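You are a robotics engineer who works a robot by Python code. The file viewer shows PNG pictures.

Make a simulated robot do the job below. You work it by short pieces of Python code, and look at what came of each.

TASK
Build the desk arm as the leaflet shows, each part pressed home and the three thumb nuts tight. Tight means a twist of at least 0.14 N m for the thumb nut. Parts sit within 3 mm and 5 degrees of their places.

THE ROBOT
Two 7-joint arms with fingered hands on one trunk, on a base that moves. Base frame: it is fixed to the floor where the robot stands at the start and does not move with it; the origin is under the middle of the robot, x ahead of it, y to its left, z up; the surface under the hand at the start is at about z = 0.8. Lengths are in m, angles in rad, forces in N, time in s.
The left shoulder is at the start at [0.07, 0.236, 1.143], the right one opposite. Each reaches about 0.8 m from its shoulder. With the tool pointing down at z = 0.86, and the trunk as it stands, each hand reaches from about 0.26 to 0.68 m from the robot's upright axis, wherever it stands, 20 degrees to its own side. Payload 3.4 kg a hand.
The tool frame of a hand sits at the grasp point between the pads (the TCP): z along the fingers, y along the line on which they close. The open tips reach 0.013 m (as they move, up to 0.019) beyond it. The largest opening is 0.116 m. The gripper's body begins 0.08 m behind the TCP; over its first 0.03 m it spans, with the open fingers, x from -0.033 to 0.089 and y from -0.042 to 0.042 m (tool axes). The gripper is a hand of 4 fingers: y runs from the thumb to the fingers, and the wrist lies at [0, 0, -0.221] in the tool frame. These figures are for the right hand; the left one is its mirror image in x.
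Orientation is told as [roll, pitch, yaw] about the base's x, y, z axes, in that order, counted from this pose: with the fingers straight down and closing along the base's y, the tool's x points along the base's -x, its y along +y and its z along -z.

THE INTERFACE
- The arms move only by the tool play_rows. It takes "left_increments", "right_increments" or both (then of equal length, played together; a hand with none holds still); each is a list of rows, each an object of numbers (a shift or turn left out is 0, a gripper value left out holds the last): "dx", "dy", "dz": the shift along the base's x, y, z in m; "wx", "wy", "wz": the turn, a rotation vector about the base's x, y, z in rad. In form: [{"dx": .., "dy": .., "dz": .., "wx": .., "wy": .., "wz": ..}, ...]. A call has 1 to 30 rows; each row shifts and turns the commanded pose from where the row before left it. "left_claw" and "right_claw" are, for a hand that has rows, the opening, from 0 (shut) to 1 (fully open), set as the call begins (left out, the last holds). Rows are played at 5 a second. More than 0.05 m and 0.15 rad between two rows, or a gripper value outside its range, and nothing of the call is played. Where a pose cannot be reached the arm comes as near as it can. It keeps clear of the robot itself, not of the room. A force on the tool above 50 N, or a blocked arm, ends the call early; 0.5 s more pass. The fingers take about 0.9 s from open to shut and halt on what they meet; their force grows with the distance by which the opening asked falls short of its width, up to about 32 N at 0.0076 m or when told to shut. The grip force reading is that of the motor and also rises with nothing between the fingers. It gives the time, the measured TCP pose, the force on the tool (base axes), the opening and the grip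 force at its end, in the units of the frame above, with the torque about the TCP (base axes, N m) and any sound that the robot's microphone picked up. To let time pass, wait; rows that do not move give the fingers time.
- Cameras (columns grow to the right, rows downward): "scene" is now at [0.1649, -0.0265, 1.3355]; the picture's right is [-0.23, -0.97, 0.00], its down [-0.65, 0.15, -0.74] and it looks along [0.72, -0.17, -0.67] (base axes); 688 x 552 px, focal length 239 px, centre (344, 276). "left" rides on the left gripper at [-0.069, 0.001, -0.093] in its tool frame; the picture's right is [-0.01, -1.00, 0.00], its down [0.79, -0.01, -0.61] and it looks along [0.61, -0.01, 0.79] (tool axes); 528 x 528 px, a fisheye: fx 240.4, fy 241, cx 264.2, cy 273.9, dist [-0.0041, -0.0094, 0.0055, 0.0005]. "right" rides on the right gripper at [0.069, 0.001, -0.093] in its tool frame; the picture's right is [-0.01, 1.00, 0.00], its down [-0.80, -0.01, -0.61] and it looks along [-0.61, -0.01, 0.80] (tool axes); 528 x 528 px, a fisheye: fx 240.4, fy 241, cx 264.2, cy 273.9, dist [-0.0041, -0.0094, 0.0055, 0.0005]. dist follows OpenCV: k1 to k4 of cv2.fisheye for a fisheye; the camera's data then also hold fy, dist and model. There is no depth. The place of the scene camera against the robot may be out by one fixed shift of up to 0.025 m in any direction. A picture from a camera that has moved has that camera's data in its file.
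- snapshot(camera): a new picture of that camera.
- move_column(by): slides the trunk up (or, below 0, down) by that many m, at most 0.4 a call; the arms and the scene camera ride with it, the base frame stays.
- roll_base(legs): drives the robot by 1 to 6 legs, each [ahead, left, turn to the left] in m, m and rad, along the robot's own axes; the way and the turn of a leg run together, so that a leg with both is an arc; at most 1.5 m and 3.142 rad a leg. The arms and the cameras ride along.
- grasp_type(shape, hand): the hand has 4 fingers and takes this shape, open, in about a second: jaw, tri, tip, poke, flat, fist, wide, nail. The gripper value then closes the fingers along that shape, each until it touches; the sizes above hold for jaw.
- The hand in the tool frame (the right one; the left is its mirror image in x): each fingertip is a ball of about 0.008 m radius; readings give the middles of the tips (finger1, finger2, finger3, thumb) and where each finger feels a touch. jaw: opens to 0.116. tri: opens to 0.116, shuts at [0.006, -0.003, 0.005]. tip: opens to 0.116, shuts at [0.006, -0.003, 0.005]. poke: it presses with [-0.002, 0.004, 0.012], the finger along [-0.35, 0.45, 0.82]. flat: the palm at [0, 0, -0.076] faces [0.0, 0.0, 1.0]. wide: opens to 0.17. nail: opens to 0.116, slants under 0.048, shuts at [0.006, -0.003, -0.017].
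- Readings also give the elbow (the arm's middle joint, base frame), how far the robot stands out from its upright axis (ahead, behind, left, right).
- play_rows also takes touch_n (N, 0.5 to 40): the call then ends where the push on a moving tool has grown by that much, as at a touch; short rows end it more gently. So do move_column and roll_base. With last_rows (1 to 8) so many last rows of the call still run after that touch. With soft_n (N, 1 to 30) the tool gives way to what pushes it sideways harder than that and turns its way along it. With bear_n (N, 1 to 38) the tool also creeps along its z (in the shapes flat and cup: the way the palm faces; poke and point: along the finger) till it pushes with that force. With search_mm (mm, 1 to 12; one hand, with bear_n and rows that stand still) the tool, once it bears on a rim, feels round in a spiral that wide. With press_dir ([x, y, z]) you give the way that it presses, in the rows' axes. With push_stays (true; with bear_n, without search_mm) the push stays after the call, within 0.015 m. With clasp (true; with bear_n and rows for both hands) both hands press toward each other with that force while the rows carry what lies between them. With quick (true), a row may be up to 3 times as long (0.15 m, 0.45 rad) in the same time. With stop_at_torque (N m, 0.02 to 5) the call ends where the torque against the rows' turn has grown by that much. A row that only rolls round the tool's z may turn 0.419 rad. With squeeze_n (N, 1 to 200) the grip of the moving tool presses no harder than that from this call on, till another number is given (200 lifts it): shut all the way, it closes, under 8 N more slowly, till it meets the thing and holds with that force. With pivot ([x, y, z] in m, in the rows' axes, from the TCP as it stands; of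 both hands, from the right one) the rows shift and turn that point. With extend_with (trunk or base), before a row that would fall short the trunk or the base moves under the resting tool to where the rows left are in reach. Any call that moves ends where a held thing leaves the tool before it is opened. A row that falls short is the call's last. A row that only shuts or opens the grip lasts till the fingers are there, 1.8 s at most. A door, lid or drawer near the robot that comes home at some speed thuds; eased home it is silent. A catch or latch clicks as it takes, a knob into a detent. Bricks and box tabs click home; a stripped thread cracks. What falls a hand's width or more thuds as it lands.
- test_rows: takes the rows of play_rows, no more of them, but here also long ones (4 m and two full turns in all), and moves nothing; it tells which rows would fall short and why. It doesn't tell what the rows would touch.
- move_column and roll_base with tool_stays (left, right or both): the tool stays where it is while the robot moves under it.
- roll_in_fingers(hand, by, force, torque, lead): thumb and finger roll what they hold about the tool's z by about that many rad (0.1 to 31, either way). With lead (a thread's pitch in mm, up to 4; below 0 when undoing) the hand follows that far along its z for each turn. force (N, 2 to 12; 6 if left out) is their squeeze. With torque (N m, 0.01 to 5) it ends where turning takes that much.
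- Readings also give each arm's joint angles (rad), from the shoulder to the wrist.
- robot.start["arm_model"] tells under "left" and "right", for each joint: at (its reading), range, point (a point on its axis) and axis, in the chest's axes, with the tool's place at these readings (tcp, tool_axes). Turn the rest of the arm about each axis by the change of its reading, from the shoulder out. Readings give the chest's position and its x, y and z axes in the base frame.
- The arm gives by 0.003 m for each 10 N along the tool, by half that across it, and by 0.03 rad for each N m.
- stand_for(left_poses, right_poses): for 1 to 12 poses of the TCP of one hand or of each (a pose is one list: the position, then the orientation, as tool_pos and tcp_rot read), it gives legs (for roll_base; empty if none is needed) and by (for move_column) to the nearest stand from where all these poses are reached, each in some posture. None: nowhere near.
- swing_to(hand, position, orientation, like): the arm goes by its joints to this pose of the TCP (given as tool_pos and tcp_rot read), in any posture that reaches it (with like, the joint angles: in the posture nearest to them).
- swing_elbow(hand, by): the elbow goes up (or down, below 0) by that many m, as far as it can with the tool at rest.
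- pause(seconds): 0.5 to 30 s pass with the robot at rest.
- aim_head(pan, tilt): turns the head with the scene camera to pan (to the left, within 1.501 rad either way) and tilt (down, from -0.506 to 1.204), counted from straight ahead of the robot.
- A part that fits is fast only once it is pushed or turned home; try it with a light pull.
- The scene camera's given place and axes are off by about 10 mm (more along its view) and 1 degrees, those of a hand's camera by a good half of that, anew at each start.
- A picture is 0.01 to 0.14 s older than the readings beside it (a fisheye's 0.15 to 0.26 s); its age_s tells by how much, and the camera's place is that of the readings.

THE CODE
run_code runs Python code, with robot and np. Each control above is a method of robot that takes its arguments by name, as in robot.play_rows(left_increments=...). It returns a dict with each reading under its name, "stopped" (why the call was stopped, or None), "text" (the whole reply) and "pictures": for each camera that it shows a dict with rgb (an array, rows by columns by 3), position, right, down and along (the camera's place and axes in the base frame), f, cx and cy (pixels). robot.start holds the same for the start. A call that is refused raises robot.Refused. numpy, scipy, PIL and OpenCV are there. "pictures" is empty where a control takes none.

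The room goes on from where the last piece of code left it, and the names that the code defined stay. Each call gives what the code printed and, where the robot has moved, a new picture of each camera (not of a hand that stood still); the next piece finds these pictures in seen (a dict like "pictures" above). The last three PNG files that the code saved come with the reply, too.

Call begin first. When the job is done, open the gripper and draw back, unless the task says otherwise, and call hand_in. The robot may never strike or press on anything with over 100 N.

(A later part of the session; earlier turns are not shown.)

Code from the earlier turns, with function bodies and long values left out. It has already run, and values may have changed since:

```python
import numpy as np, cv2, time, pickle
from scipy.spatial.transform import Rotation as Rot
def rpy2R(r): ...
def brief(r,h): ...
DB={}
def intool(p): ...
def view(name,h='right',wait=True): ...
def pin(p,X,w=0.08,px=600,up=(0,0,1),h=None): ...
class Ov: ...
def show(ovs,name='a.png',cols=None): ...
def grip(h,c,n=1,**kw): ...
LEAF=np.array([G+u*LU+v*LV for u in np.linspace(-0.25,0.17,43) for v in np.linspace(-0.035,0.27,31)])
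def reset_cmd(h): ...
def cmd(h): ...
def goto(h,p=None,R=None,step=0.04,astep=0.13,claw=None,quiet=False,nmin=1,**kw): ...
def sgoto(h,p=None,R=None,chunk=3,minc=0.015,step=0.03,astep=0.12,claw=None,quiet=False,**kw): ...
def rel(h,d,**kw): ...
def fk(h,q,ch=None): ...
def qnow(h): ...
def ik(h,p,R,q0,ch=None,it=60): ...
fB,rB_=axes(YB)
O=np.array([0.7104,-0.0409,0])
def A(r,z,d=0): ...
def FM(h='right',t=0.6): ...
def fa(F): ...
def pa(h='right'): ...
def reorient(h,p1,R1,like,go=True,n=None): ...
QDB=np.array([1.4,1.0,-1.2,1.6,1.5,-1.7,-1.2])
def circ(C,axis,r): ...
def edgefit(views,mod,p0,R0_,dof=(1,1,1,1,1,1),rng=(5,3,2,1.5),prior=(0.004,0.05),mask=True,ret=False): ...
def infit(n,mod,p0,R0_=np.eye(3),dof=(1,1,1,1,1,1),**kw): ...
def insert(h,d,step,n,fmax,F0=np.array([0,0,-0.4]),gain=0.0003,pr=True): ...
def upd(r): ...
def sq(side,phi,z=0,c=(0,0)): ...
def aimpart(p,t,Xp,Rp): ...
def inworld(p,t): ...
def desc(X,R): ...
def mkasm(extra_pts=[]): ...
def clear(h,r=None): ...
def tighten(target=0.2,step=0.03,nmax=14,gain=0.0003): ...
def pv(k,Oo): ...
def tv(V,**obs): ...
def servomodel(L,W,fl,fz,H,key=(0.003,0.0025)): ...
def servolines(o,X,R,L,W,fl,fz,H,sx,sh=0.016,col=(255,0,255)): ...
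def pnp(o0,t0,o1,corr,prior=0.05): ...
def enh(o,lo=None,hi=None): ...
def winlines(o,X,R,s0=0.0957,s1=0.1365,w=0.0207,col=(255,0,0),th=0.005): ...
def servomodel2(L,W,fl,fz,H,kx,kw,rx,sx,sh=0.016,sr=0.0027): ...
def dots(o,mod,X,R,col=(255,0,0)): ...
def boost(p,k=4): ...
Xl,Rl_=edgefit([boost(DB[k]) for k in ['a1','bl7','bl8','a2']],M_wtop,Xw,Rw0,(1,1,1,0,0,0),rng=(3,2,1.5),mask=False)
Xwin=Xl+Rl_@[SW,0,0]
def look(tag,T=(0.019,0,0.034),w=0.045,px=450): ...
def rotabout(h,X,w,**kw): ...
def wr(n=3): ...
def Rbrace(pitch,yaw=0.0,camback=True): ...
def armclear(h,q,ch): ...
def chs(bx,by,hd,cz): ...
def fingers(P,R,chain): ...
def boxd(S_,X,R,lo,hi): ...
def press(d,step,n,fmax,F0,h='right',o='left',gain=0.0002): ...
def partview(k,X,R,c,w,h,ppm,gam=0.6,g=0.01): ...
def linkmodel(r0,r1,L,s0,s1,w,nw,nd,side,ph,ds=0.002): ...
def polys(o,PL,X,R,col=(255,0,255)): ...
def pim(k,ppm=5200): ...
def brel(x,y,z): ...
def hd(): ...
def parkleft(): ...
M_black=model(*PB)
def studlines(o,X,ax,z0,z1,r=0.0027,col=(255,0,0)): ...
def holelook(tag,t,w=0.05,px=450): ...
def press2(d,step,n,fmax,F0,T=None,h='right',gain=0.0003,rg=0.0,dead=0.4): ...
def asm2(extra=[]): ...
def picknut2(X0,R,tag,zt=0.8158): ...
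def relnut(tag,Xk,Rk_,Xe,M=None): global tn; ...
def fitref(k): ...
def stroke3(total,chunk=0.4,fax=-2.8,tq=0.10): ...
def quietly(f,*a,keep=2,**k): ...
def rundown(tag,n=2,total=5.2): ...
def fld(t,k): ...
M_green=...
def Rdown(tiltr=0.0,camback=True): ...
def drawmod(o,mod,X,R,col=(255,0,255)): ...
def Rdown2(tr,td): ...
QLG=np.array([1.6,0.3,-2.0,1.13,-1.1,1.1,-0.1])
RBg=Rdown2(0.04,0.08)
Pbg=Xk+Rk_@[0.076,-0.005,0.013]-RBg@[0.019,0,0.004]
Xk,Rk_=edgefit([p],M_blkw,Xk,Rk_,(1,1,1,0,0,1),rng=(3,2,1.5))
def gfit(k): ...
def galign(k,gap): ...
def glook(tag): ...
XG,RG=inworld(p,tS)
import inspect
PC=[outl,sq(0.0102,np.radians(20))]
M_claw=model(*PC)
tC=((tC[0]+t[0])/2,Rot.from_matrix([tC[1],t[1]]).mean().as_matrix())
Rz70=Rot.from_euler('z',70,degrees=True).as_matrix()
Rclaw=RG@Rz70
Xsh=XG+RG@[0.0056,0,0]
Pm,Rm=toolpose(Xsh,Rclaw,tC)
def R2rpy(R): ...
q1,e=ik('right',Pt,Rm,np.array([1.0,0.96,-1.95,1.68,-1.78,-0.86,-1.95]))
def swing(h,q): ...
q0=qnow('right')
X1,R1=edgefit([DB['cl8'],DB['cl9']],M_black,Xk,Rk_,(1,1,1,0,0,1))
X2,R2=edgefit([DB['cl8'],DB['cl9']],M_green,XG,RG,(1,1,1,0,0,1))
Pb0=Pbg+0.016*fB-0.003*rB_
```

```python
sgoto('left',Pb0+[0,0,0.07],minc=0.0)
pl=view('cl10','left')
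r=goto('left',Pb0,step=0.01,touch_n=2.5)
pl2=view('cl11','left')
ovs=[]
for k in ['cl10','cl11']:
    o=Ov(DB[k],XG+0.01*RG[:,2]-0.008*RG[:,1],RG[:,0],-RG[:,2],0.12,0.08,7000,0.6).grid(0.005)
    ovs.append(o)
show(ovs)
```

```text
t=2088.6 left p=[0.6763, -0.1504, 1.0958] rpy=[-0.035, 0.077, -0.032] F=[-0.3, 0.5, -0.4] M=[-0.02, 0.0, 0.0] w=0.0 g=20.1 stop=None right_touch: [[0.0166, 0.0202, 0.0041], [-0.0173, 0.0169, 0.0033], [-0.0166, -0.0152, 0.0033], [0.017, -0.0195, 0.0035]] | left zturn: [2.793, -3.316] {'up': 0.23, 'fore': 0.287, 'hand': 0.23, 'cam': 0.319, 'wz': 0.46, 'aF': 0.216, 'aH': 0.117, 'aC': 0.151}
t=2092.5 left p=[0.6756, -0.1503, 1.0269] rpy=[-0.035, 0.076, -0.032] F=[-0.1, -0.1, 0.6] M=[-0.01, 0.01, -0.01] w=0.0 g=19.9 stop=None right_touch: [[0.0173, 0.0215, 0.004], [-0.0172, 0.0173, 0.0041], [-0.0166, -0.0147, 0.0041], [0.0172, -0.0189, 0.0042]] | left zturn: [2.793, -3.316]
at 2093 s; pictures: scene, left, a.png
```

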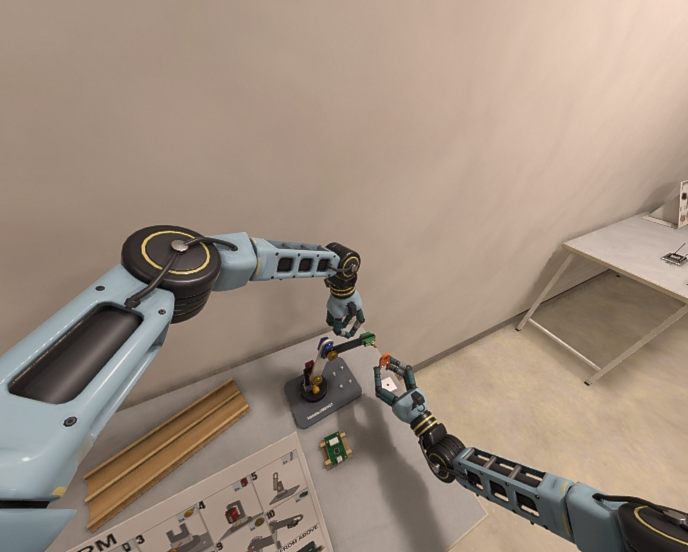

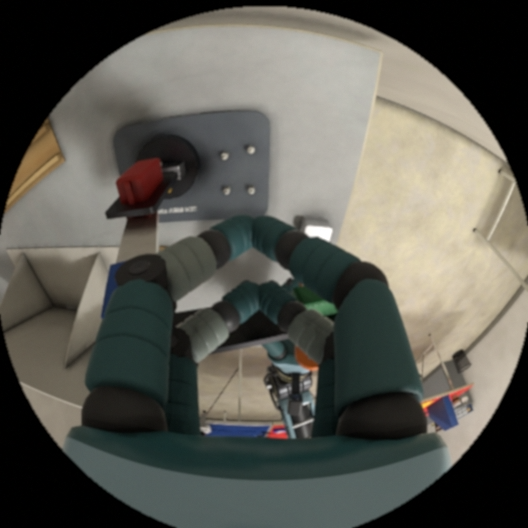

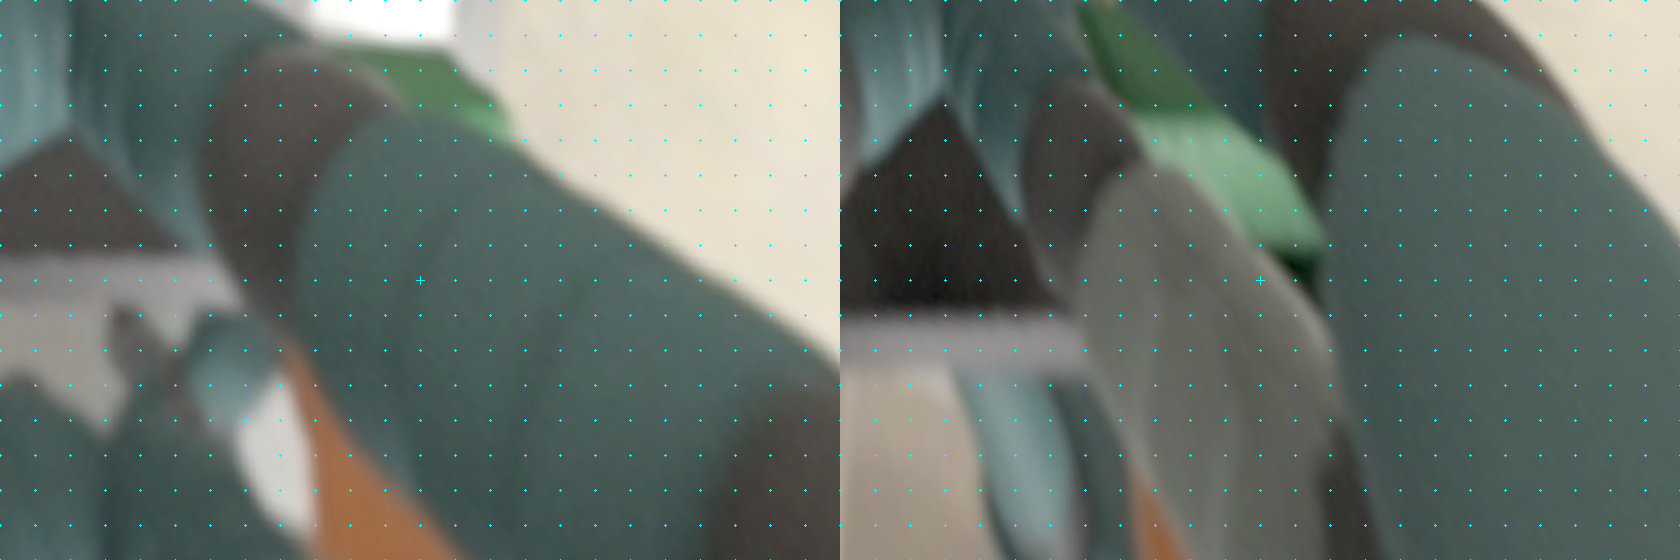

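```python
F0l=FM('left',1.0);print(F0l)
r=goto('left',cmd('left')[0]-0.009*fB,step=0.003,touch_n=2.0,quiet=True);print(pa('left'),r['stopped'])
r=insert('left',-fB,0.001,12,1.0,F0=F0l)
p=view('cl12');t=infit('cl12',M_claw,tC[0],tC[1])
show([pin(intool(p),t[0],0.05,700,up=(1,0,0))])
```

```text
[ 0.15 -0.09  0.  ]
[ 0.1124 -0.0079  1.0276] None
0 [ 0.1141 -0.0087  1.0266] [-0.1 -0.2 -0.3] [0.0, -0.01, 0.03]  
1 [ 0.1131 -0.0103  1.0265] [-0.4 -0.   0. ] [-0.02, -0.02, 0.0]  
2 [ 0.1131 -0.0107  1.0273] [ 0.2 -0.2  0.2] [-0.01, 0.01, 0.0]  
3 [ 0.1125 -0.0123  1.0281] [-0.2  0.2 -0. ] [0.01, -0.01, -0.01]  
4 [ 0.1136 -0.0127  1.0276] [-0.   0.1  0.1] [0.02, -0.04, 0.0]  
5 [ 0.1127 -0.0144  1.0268] [-0.  -0.3 -0.2] [0.01, -0.01, -0.02]  
6 [ 0.1136 -0.0151  1.0275] [-0.  -0.   0.2] [0.04, 0.01, 0.02]  
7 [ 0.1132 -0.0153  1.0277] [-0.4 -0.   0.2] [0.03, 0.0, -0.02]  
8 [ 0.112 -0.017  1.026] [0.2 0.2 0.1] [-0.01, 0.06, 0.0]  
9 [ 0.1124 -0.0176  1.0284] [0.1 0.5 0.1] [-0.01, -0.02, 0.03]  
10 [ 0.1129 -0.0187  1.0271] [-0.1  1.1 -0.1] [0.0, 0.0, 0.02]  
fit dx [-1.87  0.02  0.54] mm rot [ 0.31 -0.19  0.65] deg n 164 / 196 med px 0.28
  in tool [60.6  1.3  2.5] [   1.75    1.05 -179.75]
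at 2111 s; pictures: scene, left, a.png
```

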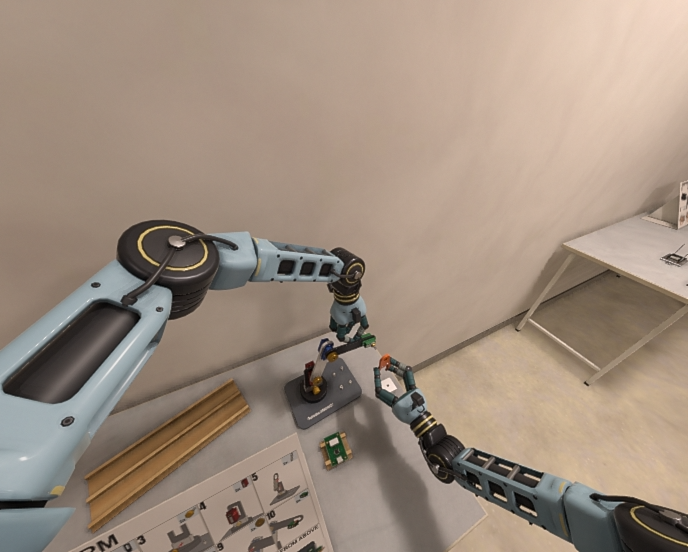

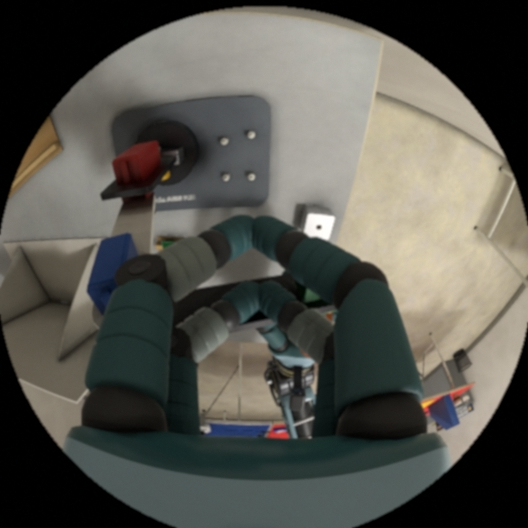

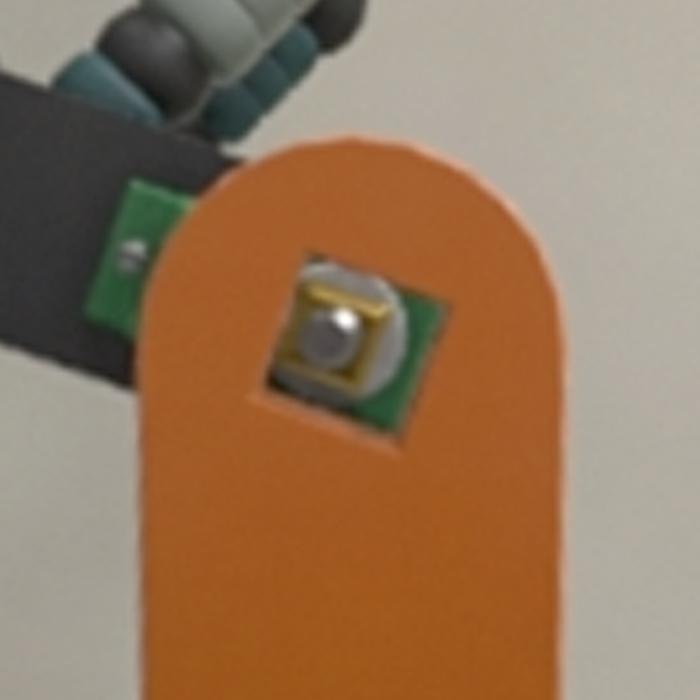

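```python
tC=t
pc,Rc_=cmd('right')
goto('right',pc+0.012*fB+0.045*rB_+[0,0,0.012],quiet=True,step=0.02);view('cl13')
goto('right',pc+0.012*fB-0.04*rB_+[0,0,-0.03],quiet=True,step=0.02);view('cl14')
goto('right',pc+0.012*fB,quiet=True,step=0.02);view('cl15')
Xs0=Xsh-0.016*RG[:,2]
V={k:pin(DB[k],Xs0,0.05,600) for k in ['cl13','cl14','cl15']}
for k in V: V[k].grid(0.005)
show(list(V.values()))
```

```text
at 2118 s; pictures: scene, right, a.png
```

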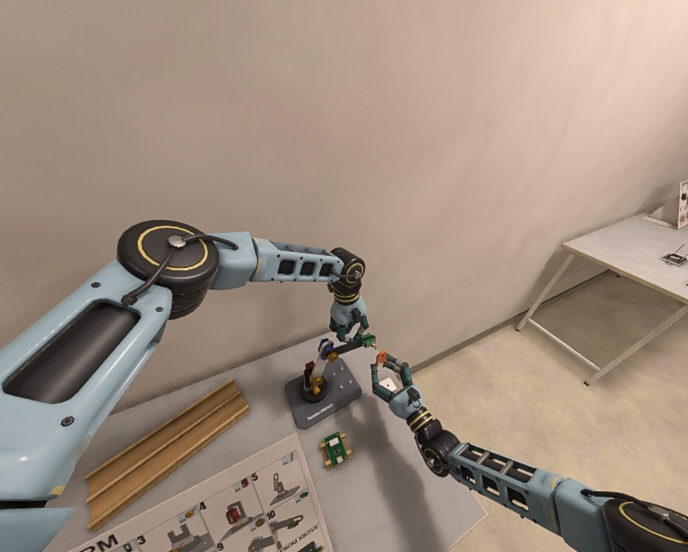

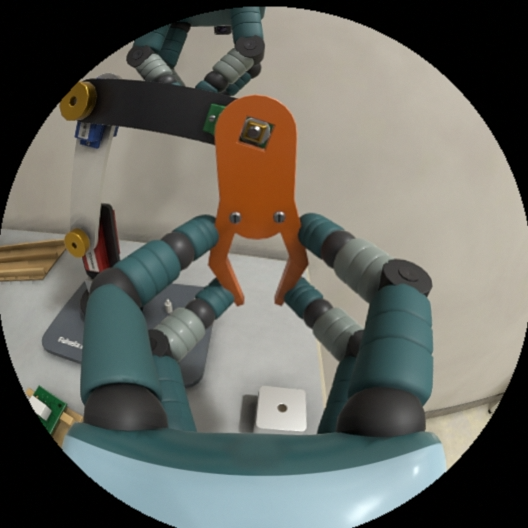

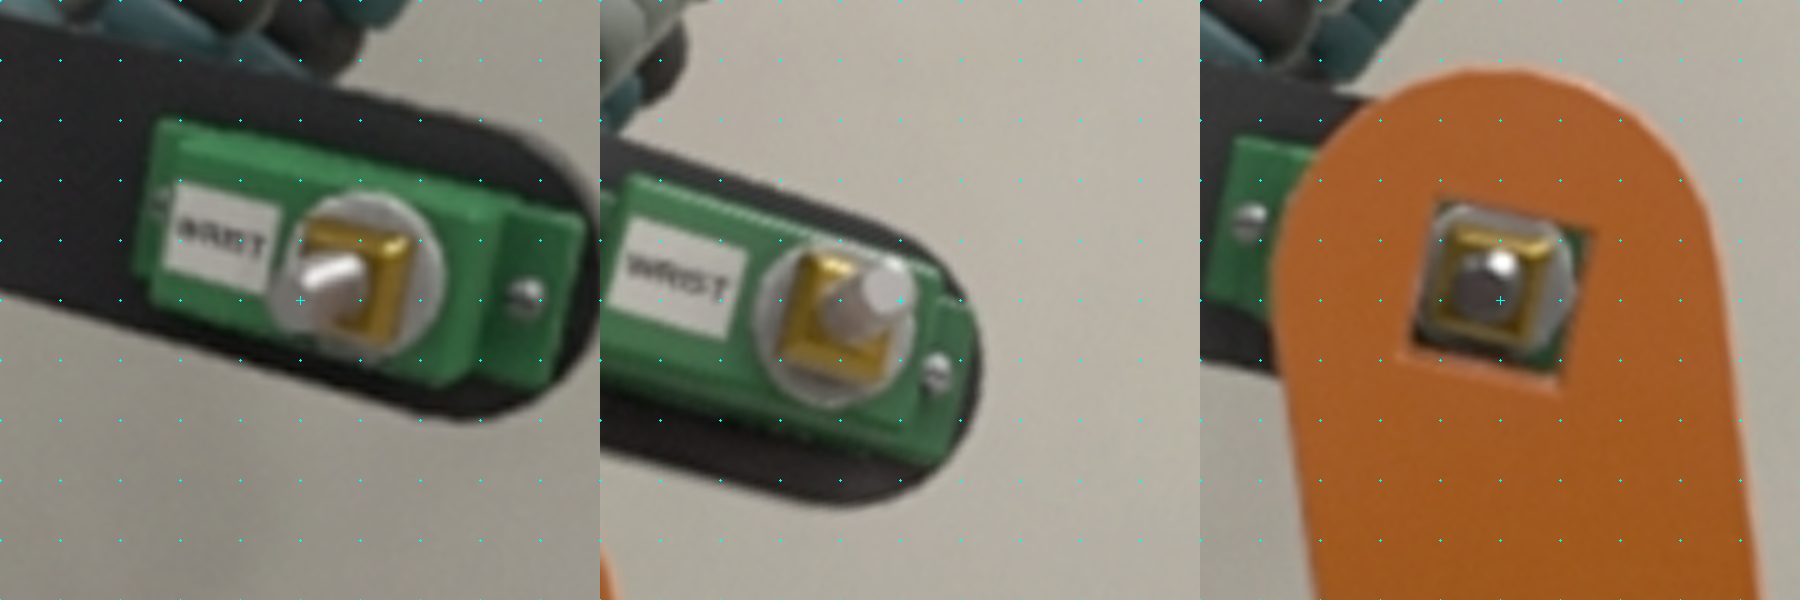

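```python
Xt,e=tv(V,cl13=(303,302),cl14=(287,287),cl15=(283,293));print('tip',desc(Xt,RG),e)
Xw,e=tv(V,cl13=(362,276),cl14=(235,320),cl15=(296,280));print('washer',desc(Xw,RG),e)
Xr,e=tv(V,cl13=(524,297),cl14=(335,373));print('screw R',desc(Xr,RG),e)
Xl_,e=tv(V,cl13=(166,203),cl15=(49,221));print('screw L',desc(Xl_,RG),e)
p=DB['cl15'];t=infit('cl15',M_claw,tC[0],tC[1]);tC=t
print('claw now',desc(*inworld(p,t)))
Rclaw=Rot.from_rotvec(np.radians(0.3)*RG[:,2]).as_matrix()@RG@Rz70;axs=RG[:,2]
P1,R1=aimpart(p,t,Xt-0.009*axs,Rclaw)
goto('right',P1,R1,step=0.004,touch_n=2.5)
p=view('cl16');t=infit('cl16',M_claw,tC[0],tC[1]);print('claw now',desc(*inworld(p,t)))
show([pin(intool(p),t[0],0.04,700,up=(1,0,0))])
```

```text
tip r=158.1 d=-78.4 z=1008.4 roll=102.26 pitch_up=-1.02 yaw_left=2.19 [0.001, 0.0007, 0.0006]
washer r=158.2 d=-63.0 z=1009.3 roll=102.26 pitch_up=-1.02 yaw_left=2.19 [0.0007, 0.0004, 0.0003]
screw R r=171.4 d=-53.7 z=1006.8 roll=102.26 pitch_up=-1.02 yaw_left=2.19 [0.0004, 0.0004]
screw L r=133.0 d=-53.9 z=1015.3 roll=102.26 pitch_up=-1.02 yaw_left=2.19 [0.0004, 0.0004]
fit dx [-0.05  0.58 -0.06] mm rot [ 0.56  0.04 -0.38] deg n 164 / 196 med px 0.27
  in tool [60.6  0.8  2.4] [ -1.8   -0.18 179.84]
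claw now r=159.0 d=-101.2 z=1008.7 roll=172.57 pitch_up=-2.69 yaw_left=0.42
t=2118.9 right p=[0.5866, -0.1995, 0.9483] rpy=[1.979, 1.429, -1.188] F=[0.2, 0.1, -0.3] M=[0.02, 0.02, 0.0] w=0.0311 g=26.0 stop=None right_touch: [[0.0175, 0.0214, 0.0032], [-0.0169, 0.0162, 0.0043], [-0.0176, -0.0142, 0.004], [0.0174, -0.0189, 0.0039]] | right zturn: [4.887, -1.047]
fit dx [-0.01  0.01 -0.07] mm rot [ 0.3  -0.01  0.04] deg n 165 / 196 med px 0.26
  in tool [60.6  0.8  2.4] [ -1.79   0.29 179.88]
claw now r=159.2 d=-87.1 z=1008.3 roll=172.47 pitch_up=-2.07 yaw_left=0.11
at 2119 s; pictures: scene, right, a.png
```

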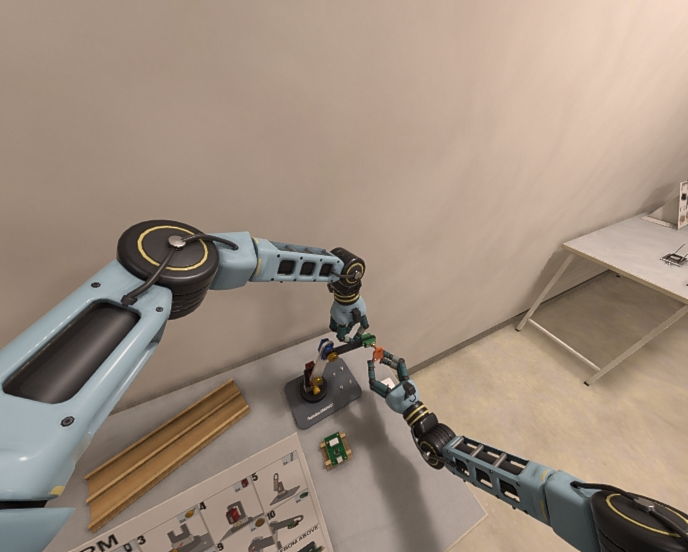

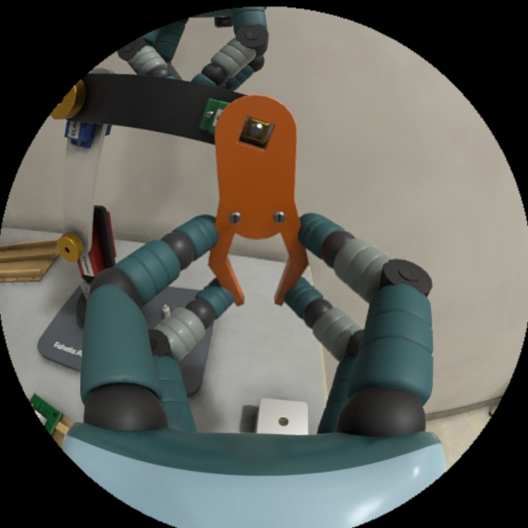

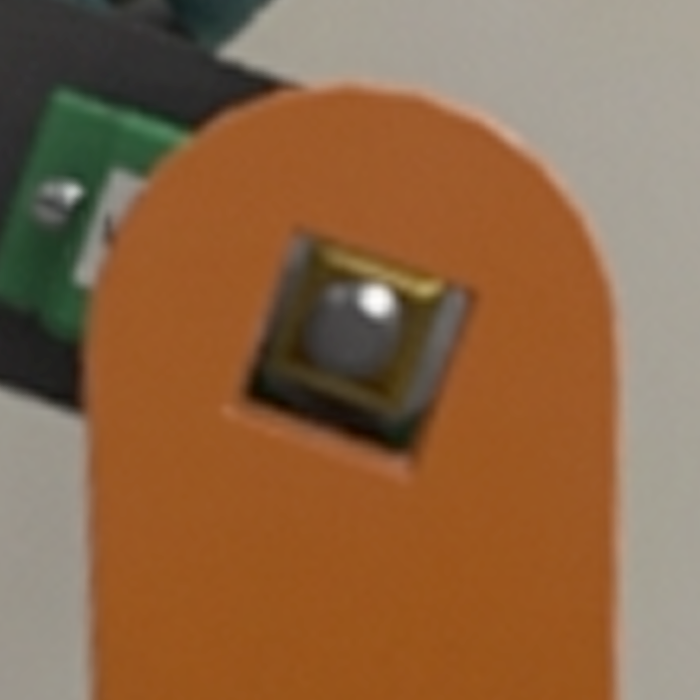

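```python
tC=t
F0=FM('right',1.0);print(F0)
r=rel('right',0.0105*axs+[0,0,0.0003],step=0.002,touch_n=2)
p=view('cl17');t=infit('cl17',M_claw,tC[0],tC[1]);print('claw now',desc(*inworld(p,t)))
o=pin(intool(p),t[0],0.03,750,up=(1,0,0))
o2=pin(intool(p),t[0],0.03,750,up=(1,0,0))
o2.line(t[0]+np.array(sq(0.0098,np.radians(20),z=0.008))@t[1].T,(0,255,255));o2.line(circ(t[0]+t[1]@[0,0,-0.002],[0,0,1],0.003),(255,0,255));o2.line(t[0]+np.array(PC[1])@t[1].T,(0,255,0))
show([o,o2])
```

```text
[-0.18  0.03 -0.18]
t=2122.2 right p=[0.5978, -0.199, 0.9479] rpy=[1.978, 1.43, -1.191] F=[0.2, 0.3, -0.2] M=[0.01, -0.03, 0.02] w=0.0311 g=26.1 stop=None right_touch: [[0.0172, 0.0212, 0.0043], [-0.0166, 0.016, 0.0037], [-0.017, -0.0146, 0.004], [0.0168, -0.0186, 0.0034]] | right zturn: [4.887, -1.047]
fit dx [-0.12 -0.12 -0.4 ] mm rot [ 0.3  -0.25  0.16] deg n 165 / 196 med px 0.27
  in tool [60.8  0.9  2. ] [   1.4    -0.76 -179.94]
claw now r=157.0 d=-77.5 z=1008.4 roll=172.62 pitch_up=-2.33 yaw_left=0.35
at 2123 s; pictures: scene, right, a.png
```

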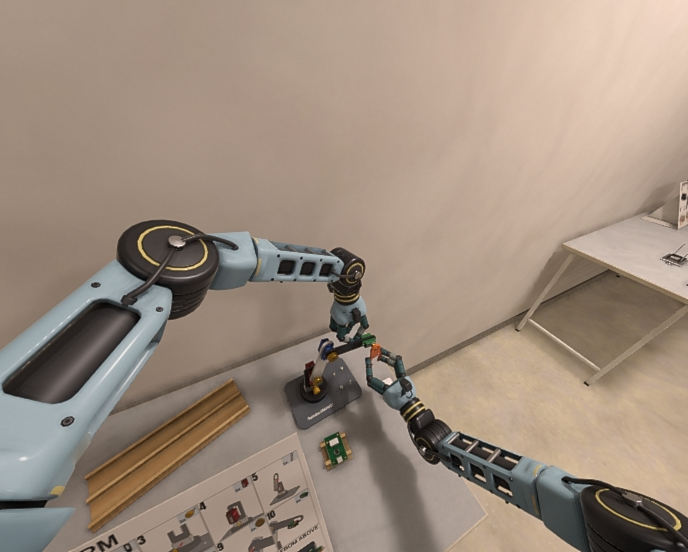

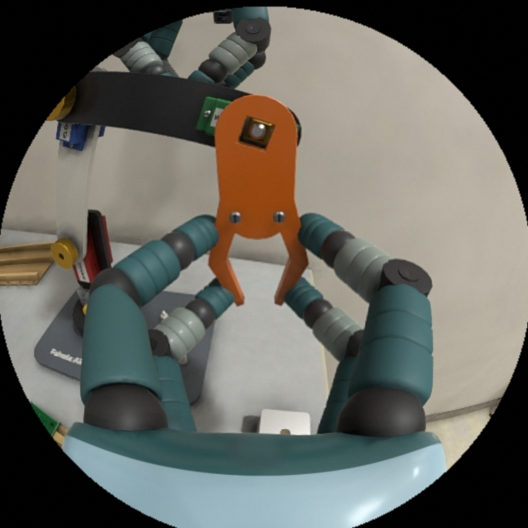

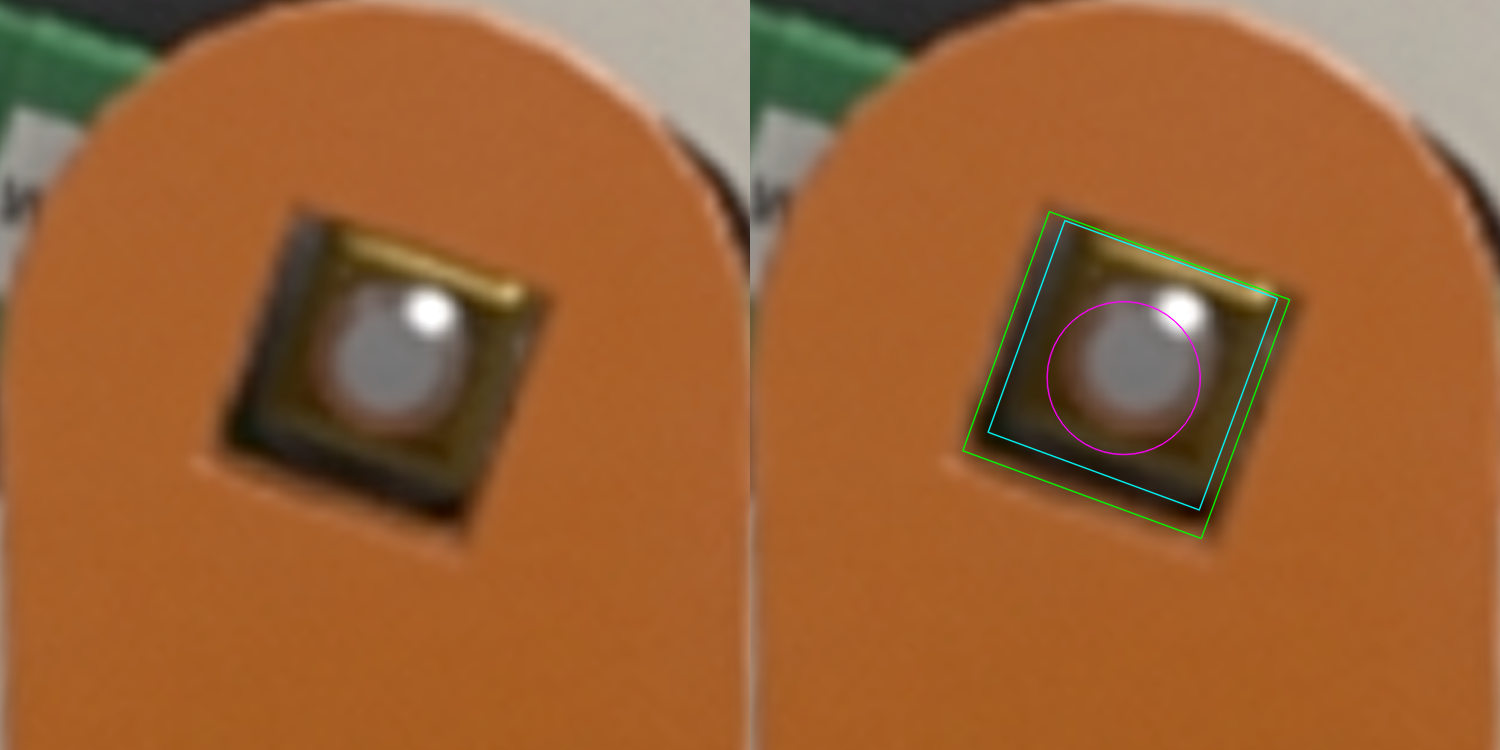

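```python
tC=t
Rt=cmd('right')[1]
rel('right',Rt@[0.0007,0.0004,0],quiet=True)
r=press2(axs,0.001,18,7.0,F0,T=tC[0],rg=0.05)
print(pa('left'),fa(np.array(r['left_mean force'])))
p=view('cl18');t=infit('cl18',M_claw,tC[0],tC[1]);print('claw now',desc(*inworld(p,t)))
show([pin(intool(p),t[0],0.04,750,up=(1,0,0))])
```

```text
0 [ 0.1657 -0.0746  0.9479] [ 0.   0.3 -0.1] M [ 0.05 -0.01 -0.02] 
1 [ 0.1646 -0.0732  0.9486] [0.2 0.3 0.2] M [0.02 0.01 0.03] 
2 [ 0.1648 -0.0727  0.9484] [-0.2  0.4  0.1] M [-0.05  0.05  0.02] 
3 [ 0.1649 -0.0731  0.9482] [ 0.1  0.3 -0.2] M [ 0.01  0.03 -0.05] 
4 [ 0.1661 -0.071   0.9484] [-0.1  0.3  0. ] M [ 0.03 -0.02  0.02] 
5 [ 0.1652 -0.0693  0.9479] [-0.1  0.   0.3] M [-0.01  0.   -0.01] 
6 [ 0.1651 -0.0684  0.9484] [-0.   0.   0.2] M [ 0.   -0.02 -0.01] 
7 [ 0.1639 -0.0653  0.9484] [ 0.  -0.2  0.3] M [-0.    0.01  0.04] 
8 [ 0.1652 -0.0662  0.9486] [ 0.2  0.4 -0.1] M [ 0.03 -0.01  0.  ] 
9 [ 0.1654 -0.0658  0.9484] [ 0.2  0.1 -0. ] M [-0.   -0.    0.01] 
10 [ 0.1639 -0.065   0.9486] [ 0.2 -0.3  0.9] M [ 0.01  0.01 -0.02] 
11 [ 0.1645 -0.0645  0.9482] [ 0.3 -1.9  0.6] M [-0.01  0.05 -0.  ] 
12 [ 0.1644 -0.0629  0.9496] [ 0.6 -2.3 -0.4] M [-0.05  0.02  0.02] 
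13 [ 0.1643 -0.0629  0.9497] [ 0.3 -2.3 -0.4] M [-0.02  0.04 -0.03] 
>>> t 2140.6 heard: snap
14 [ 0.1649 -0.0628  0.9494] [ 0.9 -6.2  0.5] M [-0.37  0.01 -0.09] 
[ 0.1126 -0.0177  1.0269] [-0.2  5.2 -0.2]
fit dx [-0.13 -0.28 -0.12] mm rot [-0.14  0.22  0.16] deg n 162 / 196 med px 0.3
  in tool [60.9  1.2  1.8] [   1.75   -0.54 -179.78]
claw now r=159.2 d=-64.9 z=1009.0 roll=172.92 pitch_up=-2.12 yaw_left=0.29
at 2141 s; pictures: scene, right, a.png
```

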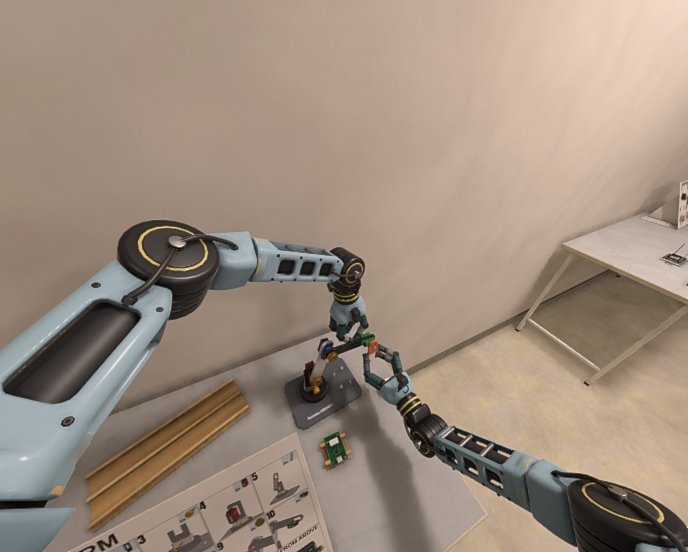

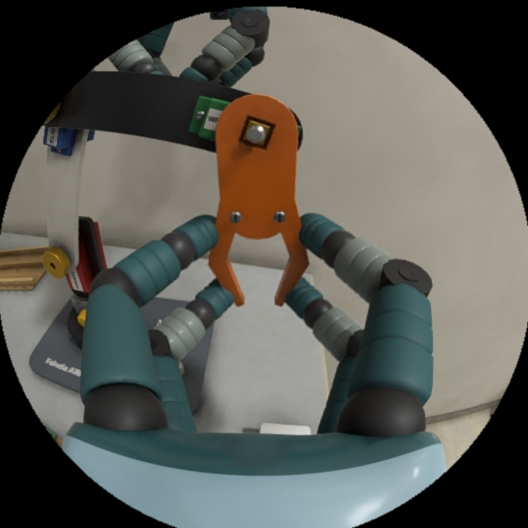

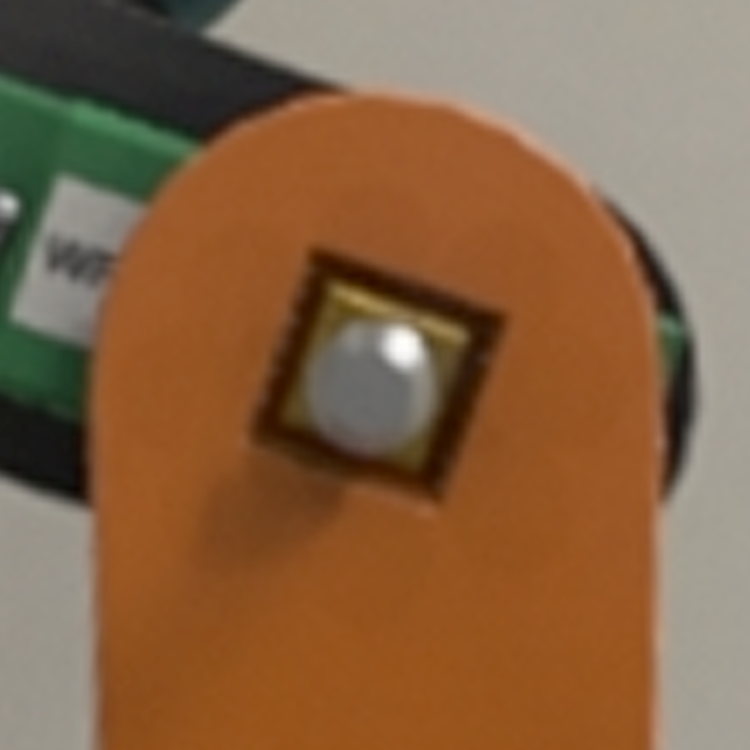

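```python
Xclaw,Rclaw_=inworld(p,t)
r=rel('right',-0.0012*axs,quiet=True);r=grip('right',None,n=3,quiet=True);print(fa(np.array(r['right_mean force'])))
r=grip('right',0.62,n=6,squeeze_n=200)
r=rel('right',-0.035*axs,step=0.006,touch_n=3)
p=view('cl19')
X1,R1=edgefit([p],M_claw,Xclaw,Rclaw_);print(desc(X1,R1))
show([polys(partview('cl19',X1,R1,(0.035,0,0),0.09,0.13,6000,g=0),PC,X1,R1)])
```

```text
[ 0.9 -5.7  1.3]
t=2145.4 right p=[0.6104, -0.1998, 0.9496] rpy=[1.977, 1.429, -1.196] F=[0.3, 0.2, -0.2] M=[-0.03, 0.02, -0.01] w=0.0732 g=0.2 stop=None left_mean force: [1.8, -0.29, 0.11] | left_touch: [-, [0.0269, 0.0173, -0.0116], -, -] | right_mean force: [-0.92, 0.03, 0.29] | right zturn: [4.887, -1.222]
t=2147.3 right p=[0.5764, -0.1973, 0.9467] rpy=[1.975, 1.429, -1.198] F=[0.3, -0.5, 0.6] M=[0.0, 0.03, -0.02] w=0.0732 g=0.1 stop=None left_touch: [-, [0.0271, 0.017, -0.0108], -, -] | right zturn: [4.887, -1.047]
fit dx [-0.16  1.91 -2.54] mm rot [ 0.91  0.22 -0.06] deg n 196 / 196 med px 0.24
r=157.3 d=-67.5 z=1008.9 roll=172.86 pitch_up=-1.89 yaw_left=1.19
at 2148 s; pictures: scene, right, a.png
```

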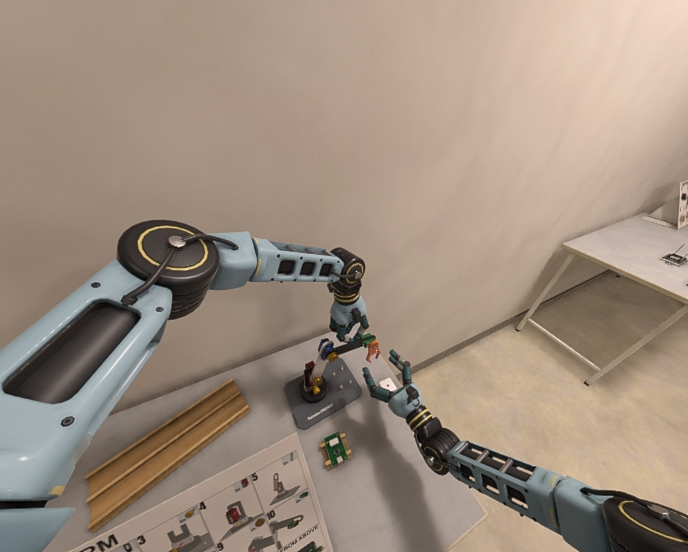

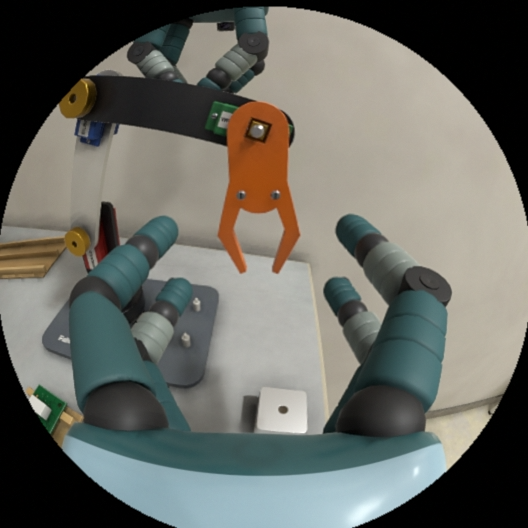

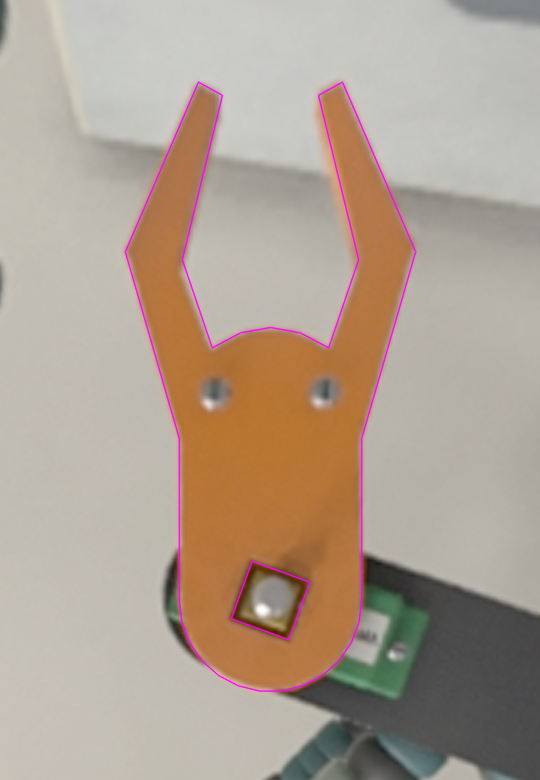

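```python
Xclaw,Rclaw_=X1,R1
ASM=asm2([XG+RG@[s,0,z] for s in (-0.015,0.015) for z in (-0.015,0.03)]+[Xclaw+Rclaw_@[s,y,0] for s in (0,0.03,0.06,0.085) for y in (-0.02,0.02)])
Pbrace=cmd('left')[0].copy()
r=rel('left',0.016*fB,step=0.003,quiet=True);print(pa('left'),r['left_wrist_force'])
r=rel('left',[0,0,0.06],step=0.015,touch_n=3,quiet=True)
sgoto('left',cmd('left')[0]+[0,0,0.13],minc=0.0)
parkleft()
sgoto('right',cmd('right')[0]-0.05*fB+[0,0,0.02])
sgoto('right',np.array([0.42,-0.30,1.06]));print(qnow('right'))
for k in ['nb0','nba','nbb']: print(k,DB[k]['tp'],R2rpy(DB[k]['tR']))
print([k for k in DB if k.startswith('n')])
```

```text
[ 0.1141 -0.002   1.0277] [0.0, -0.3, -0.3]
t=2154.3 left p=[0.6725, -0.1501, 1.2177] rpy=[-0.037, 0.076, -0.031] F=[-0.1, -0.1, 0.1] M=[0.03, 0.01, -0.03] w=0.0 g=20.1 stop=None left zturn: [2.793, -3.316] {'up': 0.239, 'fore': 0.355, 'hand': 0.279, 'cam': 0.374, 'wz': 0.582, 'aF': 0.251, 'aH': 0.152, 'aC': 0.193}
q1 [ 2.96  0.95 -2.55  1.43 -0.9   2.02 -0.72] err 0.0
leaf 0.3 asm 0.11 wrist z 1.467 every row is in reach
Traceback (most recent call last):
  File "code253", line 7, in <module>
    parkleft()
    ~~~~~~~~^^
  File "code167", line 6, in parkleft
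    P_,R_,_,_=fk('left',QLP);reorient('left',P_,R_,QLP)
                             ~~~~~~~~^^^^^^^^^^^^^^^^^^
  File "code44", line 16, in reorient
    assert 'every row is in reach' in t and dm>0.12 and da>0.12
           ^^^^^^^^^^^^^^^^^^^^^^^^^^^^^^^^^^^^^^^^^^^^^^^^^^^^
AssertionError
at 2154 s; pictures: scene, left
```

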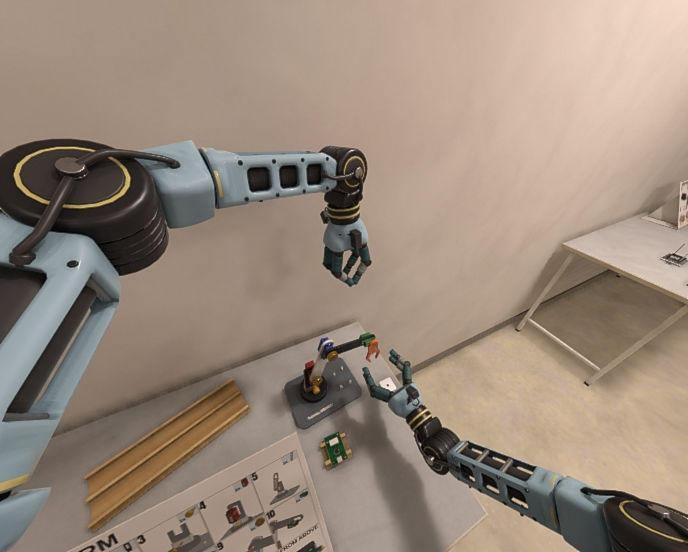

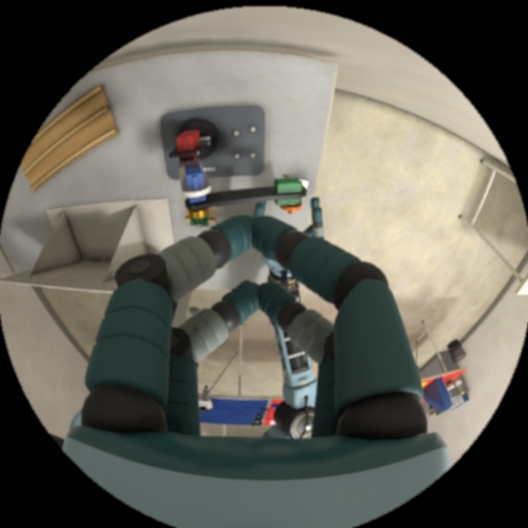

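```python
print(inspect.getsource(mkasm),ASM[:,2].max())
sgoto('left',cmd('left')[0]+[0,0,0.03],minc=0.0)
parkleft()
sgoto('right',cmd('right')[0]-0.05*fB+[0,0,0.02])
sgoto('right',np.array([0.42,-0.30,1.06]));print(qnow('right'))
for k in ['nb0','nba','nbb']: print(k,DB[k]['tp'],R2rpy(DB[k]['tR']))
print([k for k in DB if k.startswith('n')])
```

```text
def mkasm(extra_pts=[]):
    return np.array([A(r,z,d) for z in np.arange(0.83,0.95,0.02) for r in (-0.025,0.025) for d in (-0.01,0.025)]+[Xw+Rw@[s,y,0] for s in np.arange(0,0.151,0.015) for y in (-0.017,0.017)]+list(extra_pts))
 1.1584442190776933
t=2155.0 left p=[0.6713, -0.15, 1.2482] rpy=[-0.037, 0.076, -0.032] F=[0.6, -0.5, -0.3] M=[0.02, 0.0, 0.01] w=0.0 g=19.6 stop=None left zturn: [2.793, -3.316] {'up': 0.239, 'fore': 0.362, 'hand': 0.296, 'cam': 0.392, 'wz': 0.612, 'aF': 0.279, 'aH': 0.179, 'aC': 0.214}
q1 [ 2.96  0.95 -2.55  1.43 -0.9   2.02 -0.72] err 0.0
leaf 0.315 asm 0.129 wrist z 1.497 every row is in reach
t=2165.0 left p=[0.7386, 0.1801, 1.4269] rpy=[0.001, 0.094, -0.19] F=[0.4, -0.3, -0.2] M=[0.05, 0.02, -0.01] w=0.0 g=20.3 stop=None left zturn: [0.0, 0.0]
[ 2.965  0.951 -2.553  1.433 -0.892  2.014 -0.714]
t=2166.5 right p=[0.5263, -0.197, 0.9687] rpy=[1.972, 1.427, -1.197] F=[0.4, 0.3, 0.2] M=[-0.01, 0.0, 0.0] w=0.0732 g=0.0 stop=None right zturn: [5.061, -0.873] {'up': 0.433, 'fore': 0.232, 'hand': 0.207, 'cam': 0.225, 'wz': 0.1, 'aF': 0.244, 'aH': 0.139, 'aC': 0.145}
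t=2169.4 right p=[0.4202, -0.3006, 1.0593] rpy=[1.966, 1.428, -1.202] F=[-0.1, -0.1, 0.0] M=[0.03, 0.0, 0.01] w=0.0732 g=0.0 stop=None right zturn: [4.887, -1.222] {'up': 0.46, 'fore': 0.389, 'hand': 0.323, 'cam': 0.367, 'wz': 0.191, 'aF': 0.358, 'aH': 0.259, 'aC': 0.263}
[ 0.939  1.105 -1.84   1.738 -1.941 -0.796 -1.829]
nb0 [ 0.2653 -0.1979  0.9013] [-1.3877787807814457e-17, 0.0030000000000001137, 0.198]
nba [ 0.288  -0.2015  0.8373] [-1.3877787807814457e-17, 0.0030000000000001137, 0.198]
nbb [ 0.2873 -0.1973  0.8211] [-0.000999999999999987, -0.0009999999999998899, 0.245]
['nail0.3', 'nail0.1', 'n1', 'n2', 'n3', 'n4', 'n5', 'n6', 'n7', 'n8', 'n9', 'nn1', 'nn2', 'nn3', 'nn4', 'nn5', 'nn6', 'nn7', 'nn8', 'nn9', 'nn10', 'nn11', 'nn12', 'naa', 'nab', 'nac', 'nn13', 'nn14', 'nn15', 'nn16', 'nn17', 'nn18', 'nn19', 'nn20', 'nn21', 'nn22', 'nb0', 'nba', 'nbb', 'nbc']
at 2169 s; pictures: scene, right, left
```

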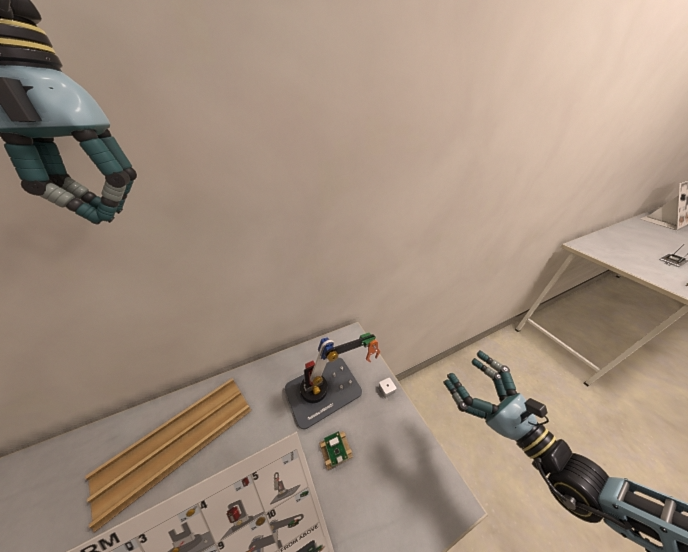

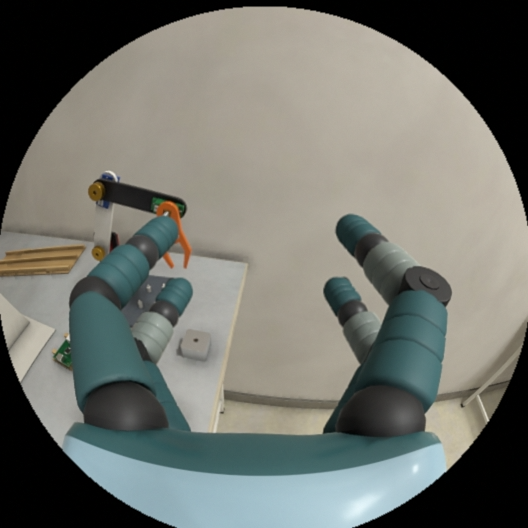

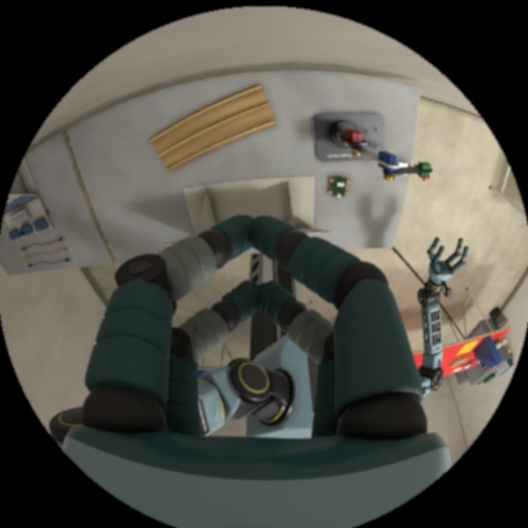

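```python
def mkasm(extra_pts=[]):
    a=A(0,0.92,-0.032)
    return np.array([A(r,z,d) for z in np.arange(0.83,0.95,0.02) for r in (-0.025,0.025) for d in (-0.01,0.025)]+[a+(Xwin-a)*s+y*rB_ for s in np.arange(0,1.2,0.1) for y in (-0.017,0.017)]+list(extra_pts))
ASM=asm2([XG+RG@[s,0,z] for s in (-0.015,0.015) for z in (-0.015,0.03)]+[Xclaw+Rclaw_@[s,y,0] for s in (0,0.03,0.06,0.085) for y in (-0.02,0.02)])
print(ASM.min(0),ASM.max(0),desc(Xwin,Rl_))
Rn3=rpy2R([0,0,0.1]);N3=np.array([0.315,0.198,0.8158]);Pn=N3-Rn3@[0.019,0,0]
L=LEAF[np.abs(LEAF[:,1]-0.2)<0.03];print(np.round(L[np.argsort(L[:,0])][:12],3))
for st in [(-0.03,0.30,0,1.31),(-0.05,0.38,0,1.31),(-0.08,0.30,0,1.28)]:
    ch=chs(*st);q,e=ik('right',Pn,Rn3,QDB,ch);print(st,np.round(q,2),round(e,4),armclear('right',q,ch))
Rd=rpy2R([0,0,hd()+0.1])
reorient('right',brel(0.42,-0.25,1.10),Rd,QDB,go=False)
```

```text
[ 0.5951 -0.2229  0.83  ] [ 0.705  -0.0122  1.0532] r=29.5 d=-30.0 z=1028.4 roll=15.44 pitch_up=1.38 yaw_left=-0.10
[[0.36  0.171 0.805]
 [0.361 0.181 0.805]
 [0.362 0.191 0.805]
 [0.363 0.201 0.805]
 [0.364 0.211 0.805]
 [0.365 0.221 0.805]
 [0.365 0.171 0.813]
 [0.366 0.18  0.813]
 [0.367 0.19  0.813]
 [0.368 0.2   0.813]
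 [0.369 0.21  0.813]
 [0.37  0.22  0.813]]
(-0.03, 0.3, 0, 1.31) [ 0.86  0.57 -1.61  1.69  0.9  -1.25 -0.43] 0.0 (np.float64(0.237), np.float64(0.09), np.float64(0.001), array([ 0.22, -0.06,  1.15]))
(-0.05, 0.38, 0, 1.31) [ 0.85  0.78 -1.56  1.71  0.96 -1.18 -0.61] 0.0 (np.float64(0.271), np.float64(0.09), np.float64(0.001), array([ 0.18, -0.03,  1.17]))
(-0.08, 0.3, 0, 1.28) [ 0.95  0.53 -1.56  1.59  1.02 -1.29 -0.54] 0.0001 (np.float64(0.253), np.float64(0.09), np.float64(0.001), array([ 0.19, -0.05,  1.14]))
q1 [ 1.22  1.12 -1.29  2.04  1.42 -1.61 -0.77] err 0.0
leaf 0.264 asm 0.207 wrist z 1.021 every row is in reach
at 2169 s; pictures: scene
```

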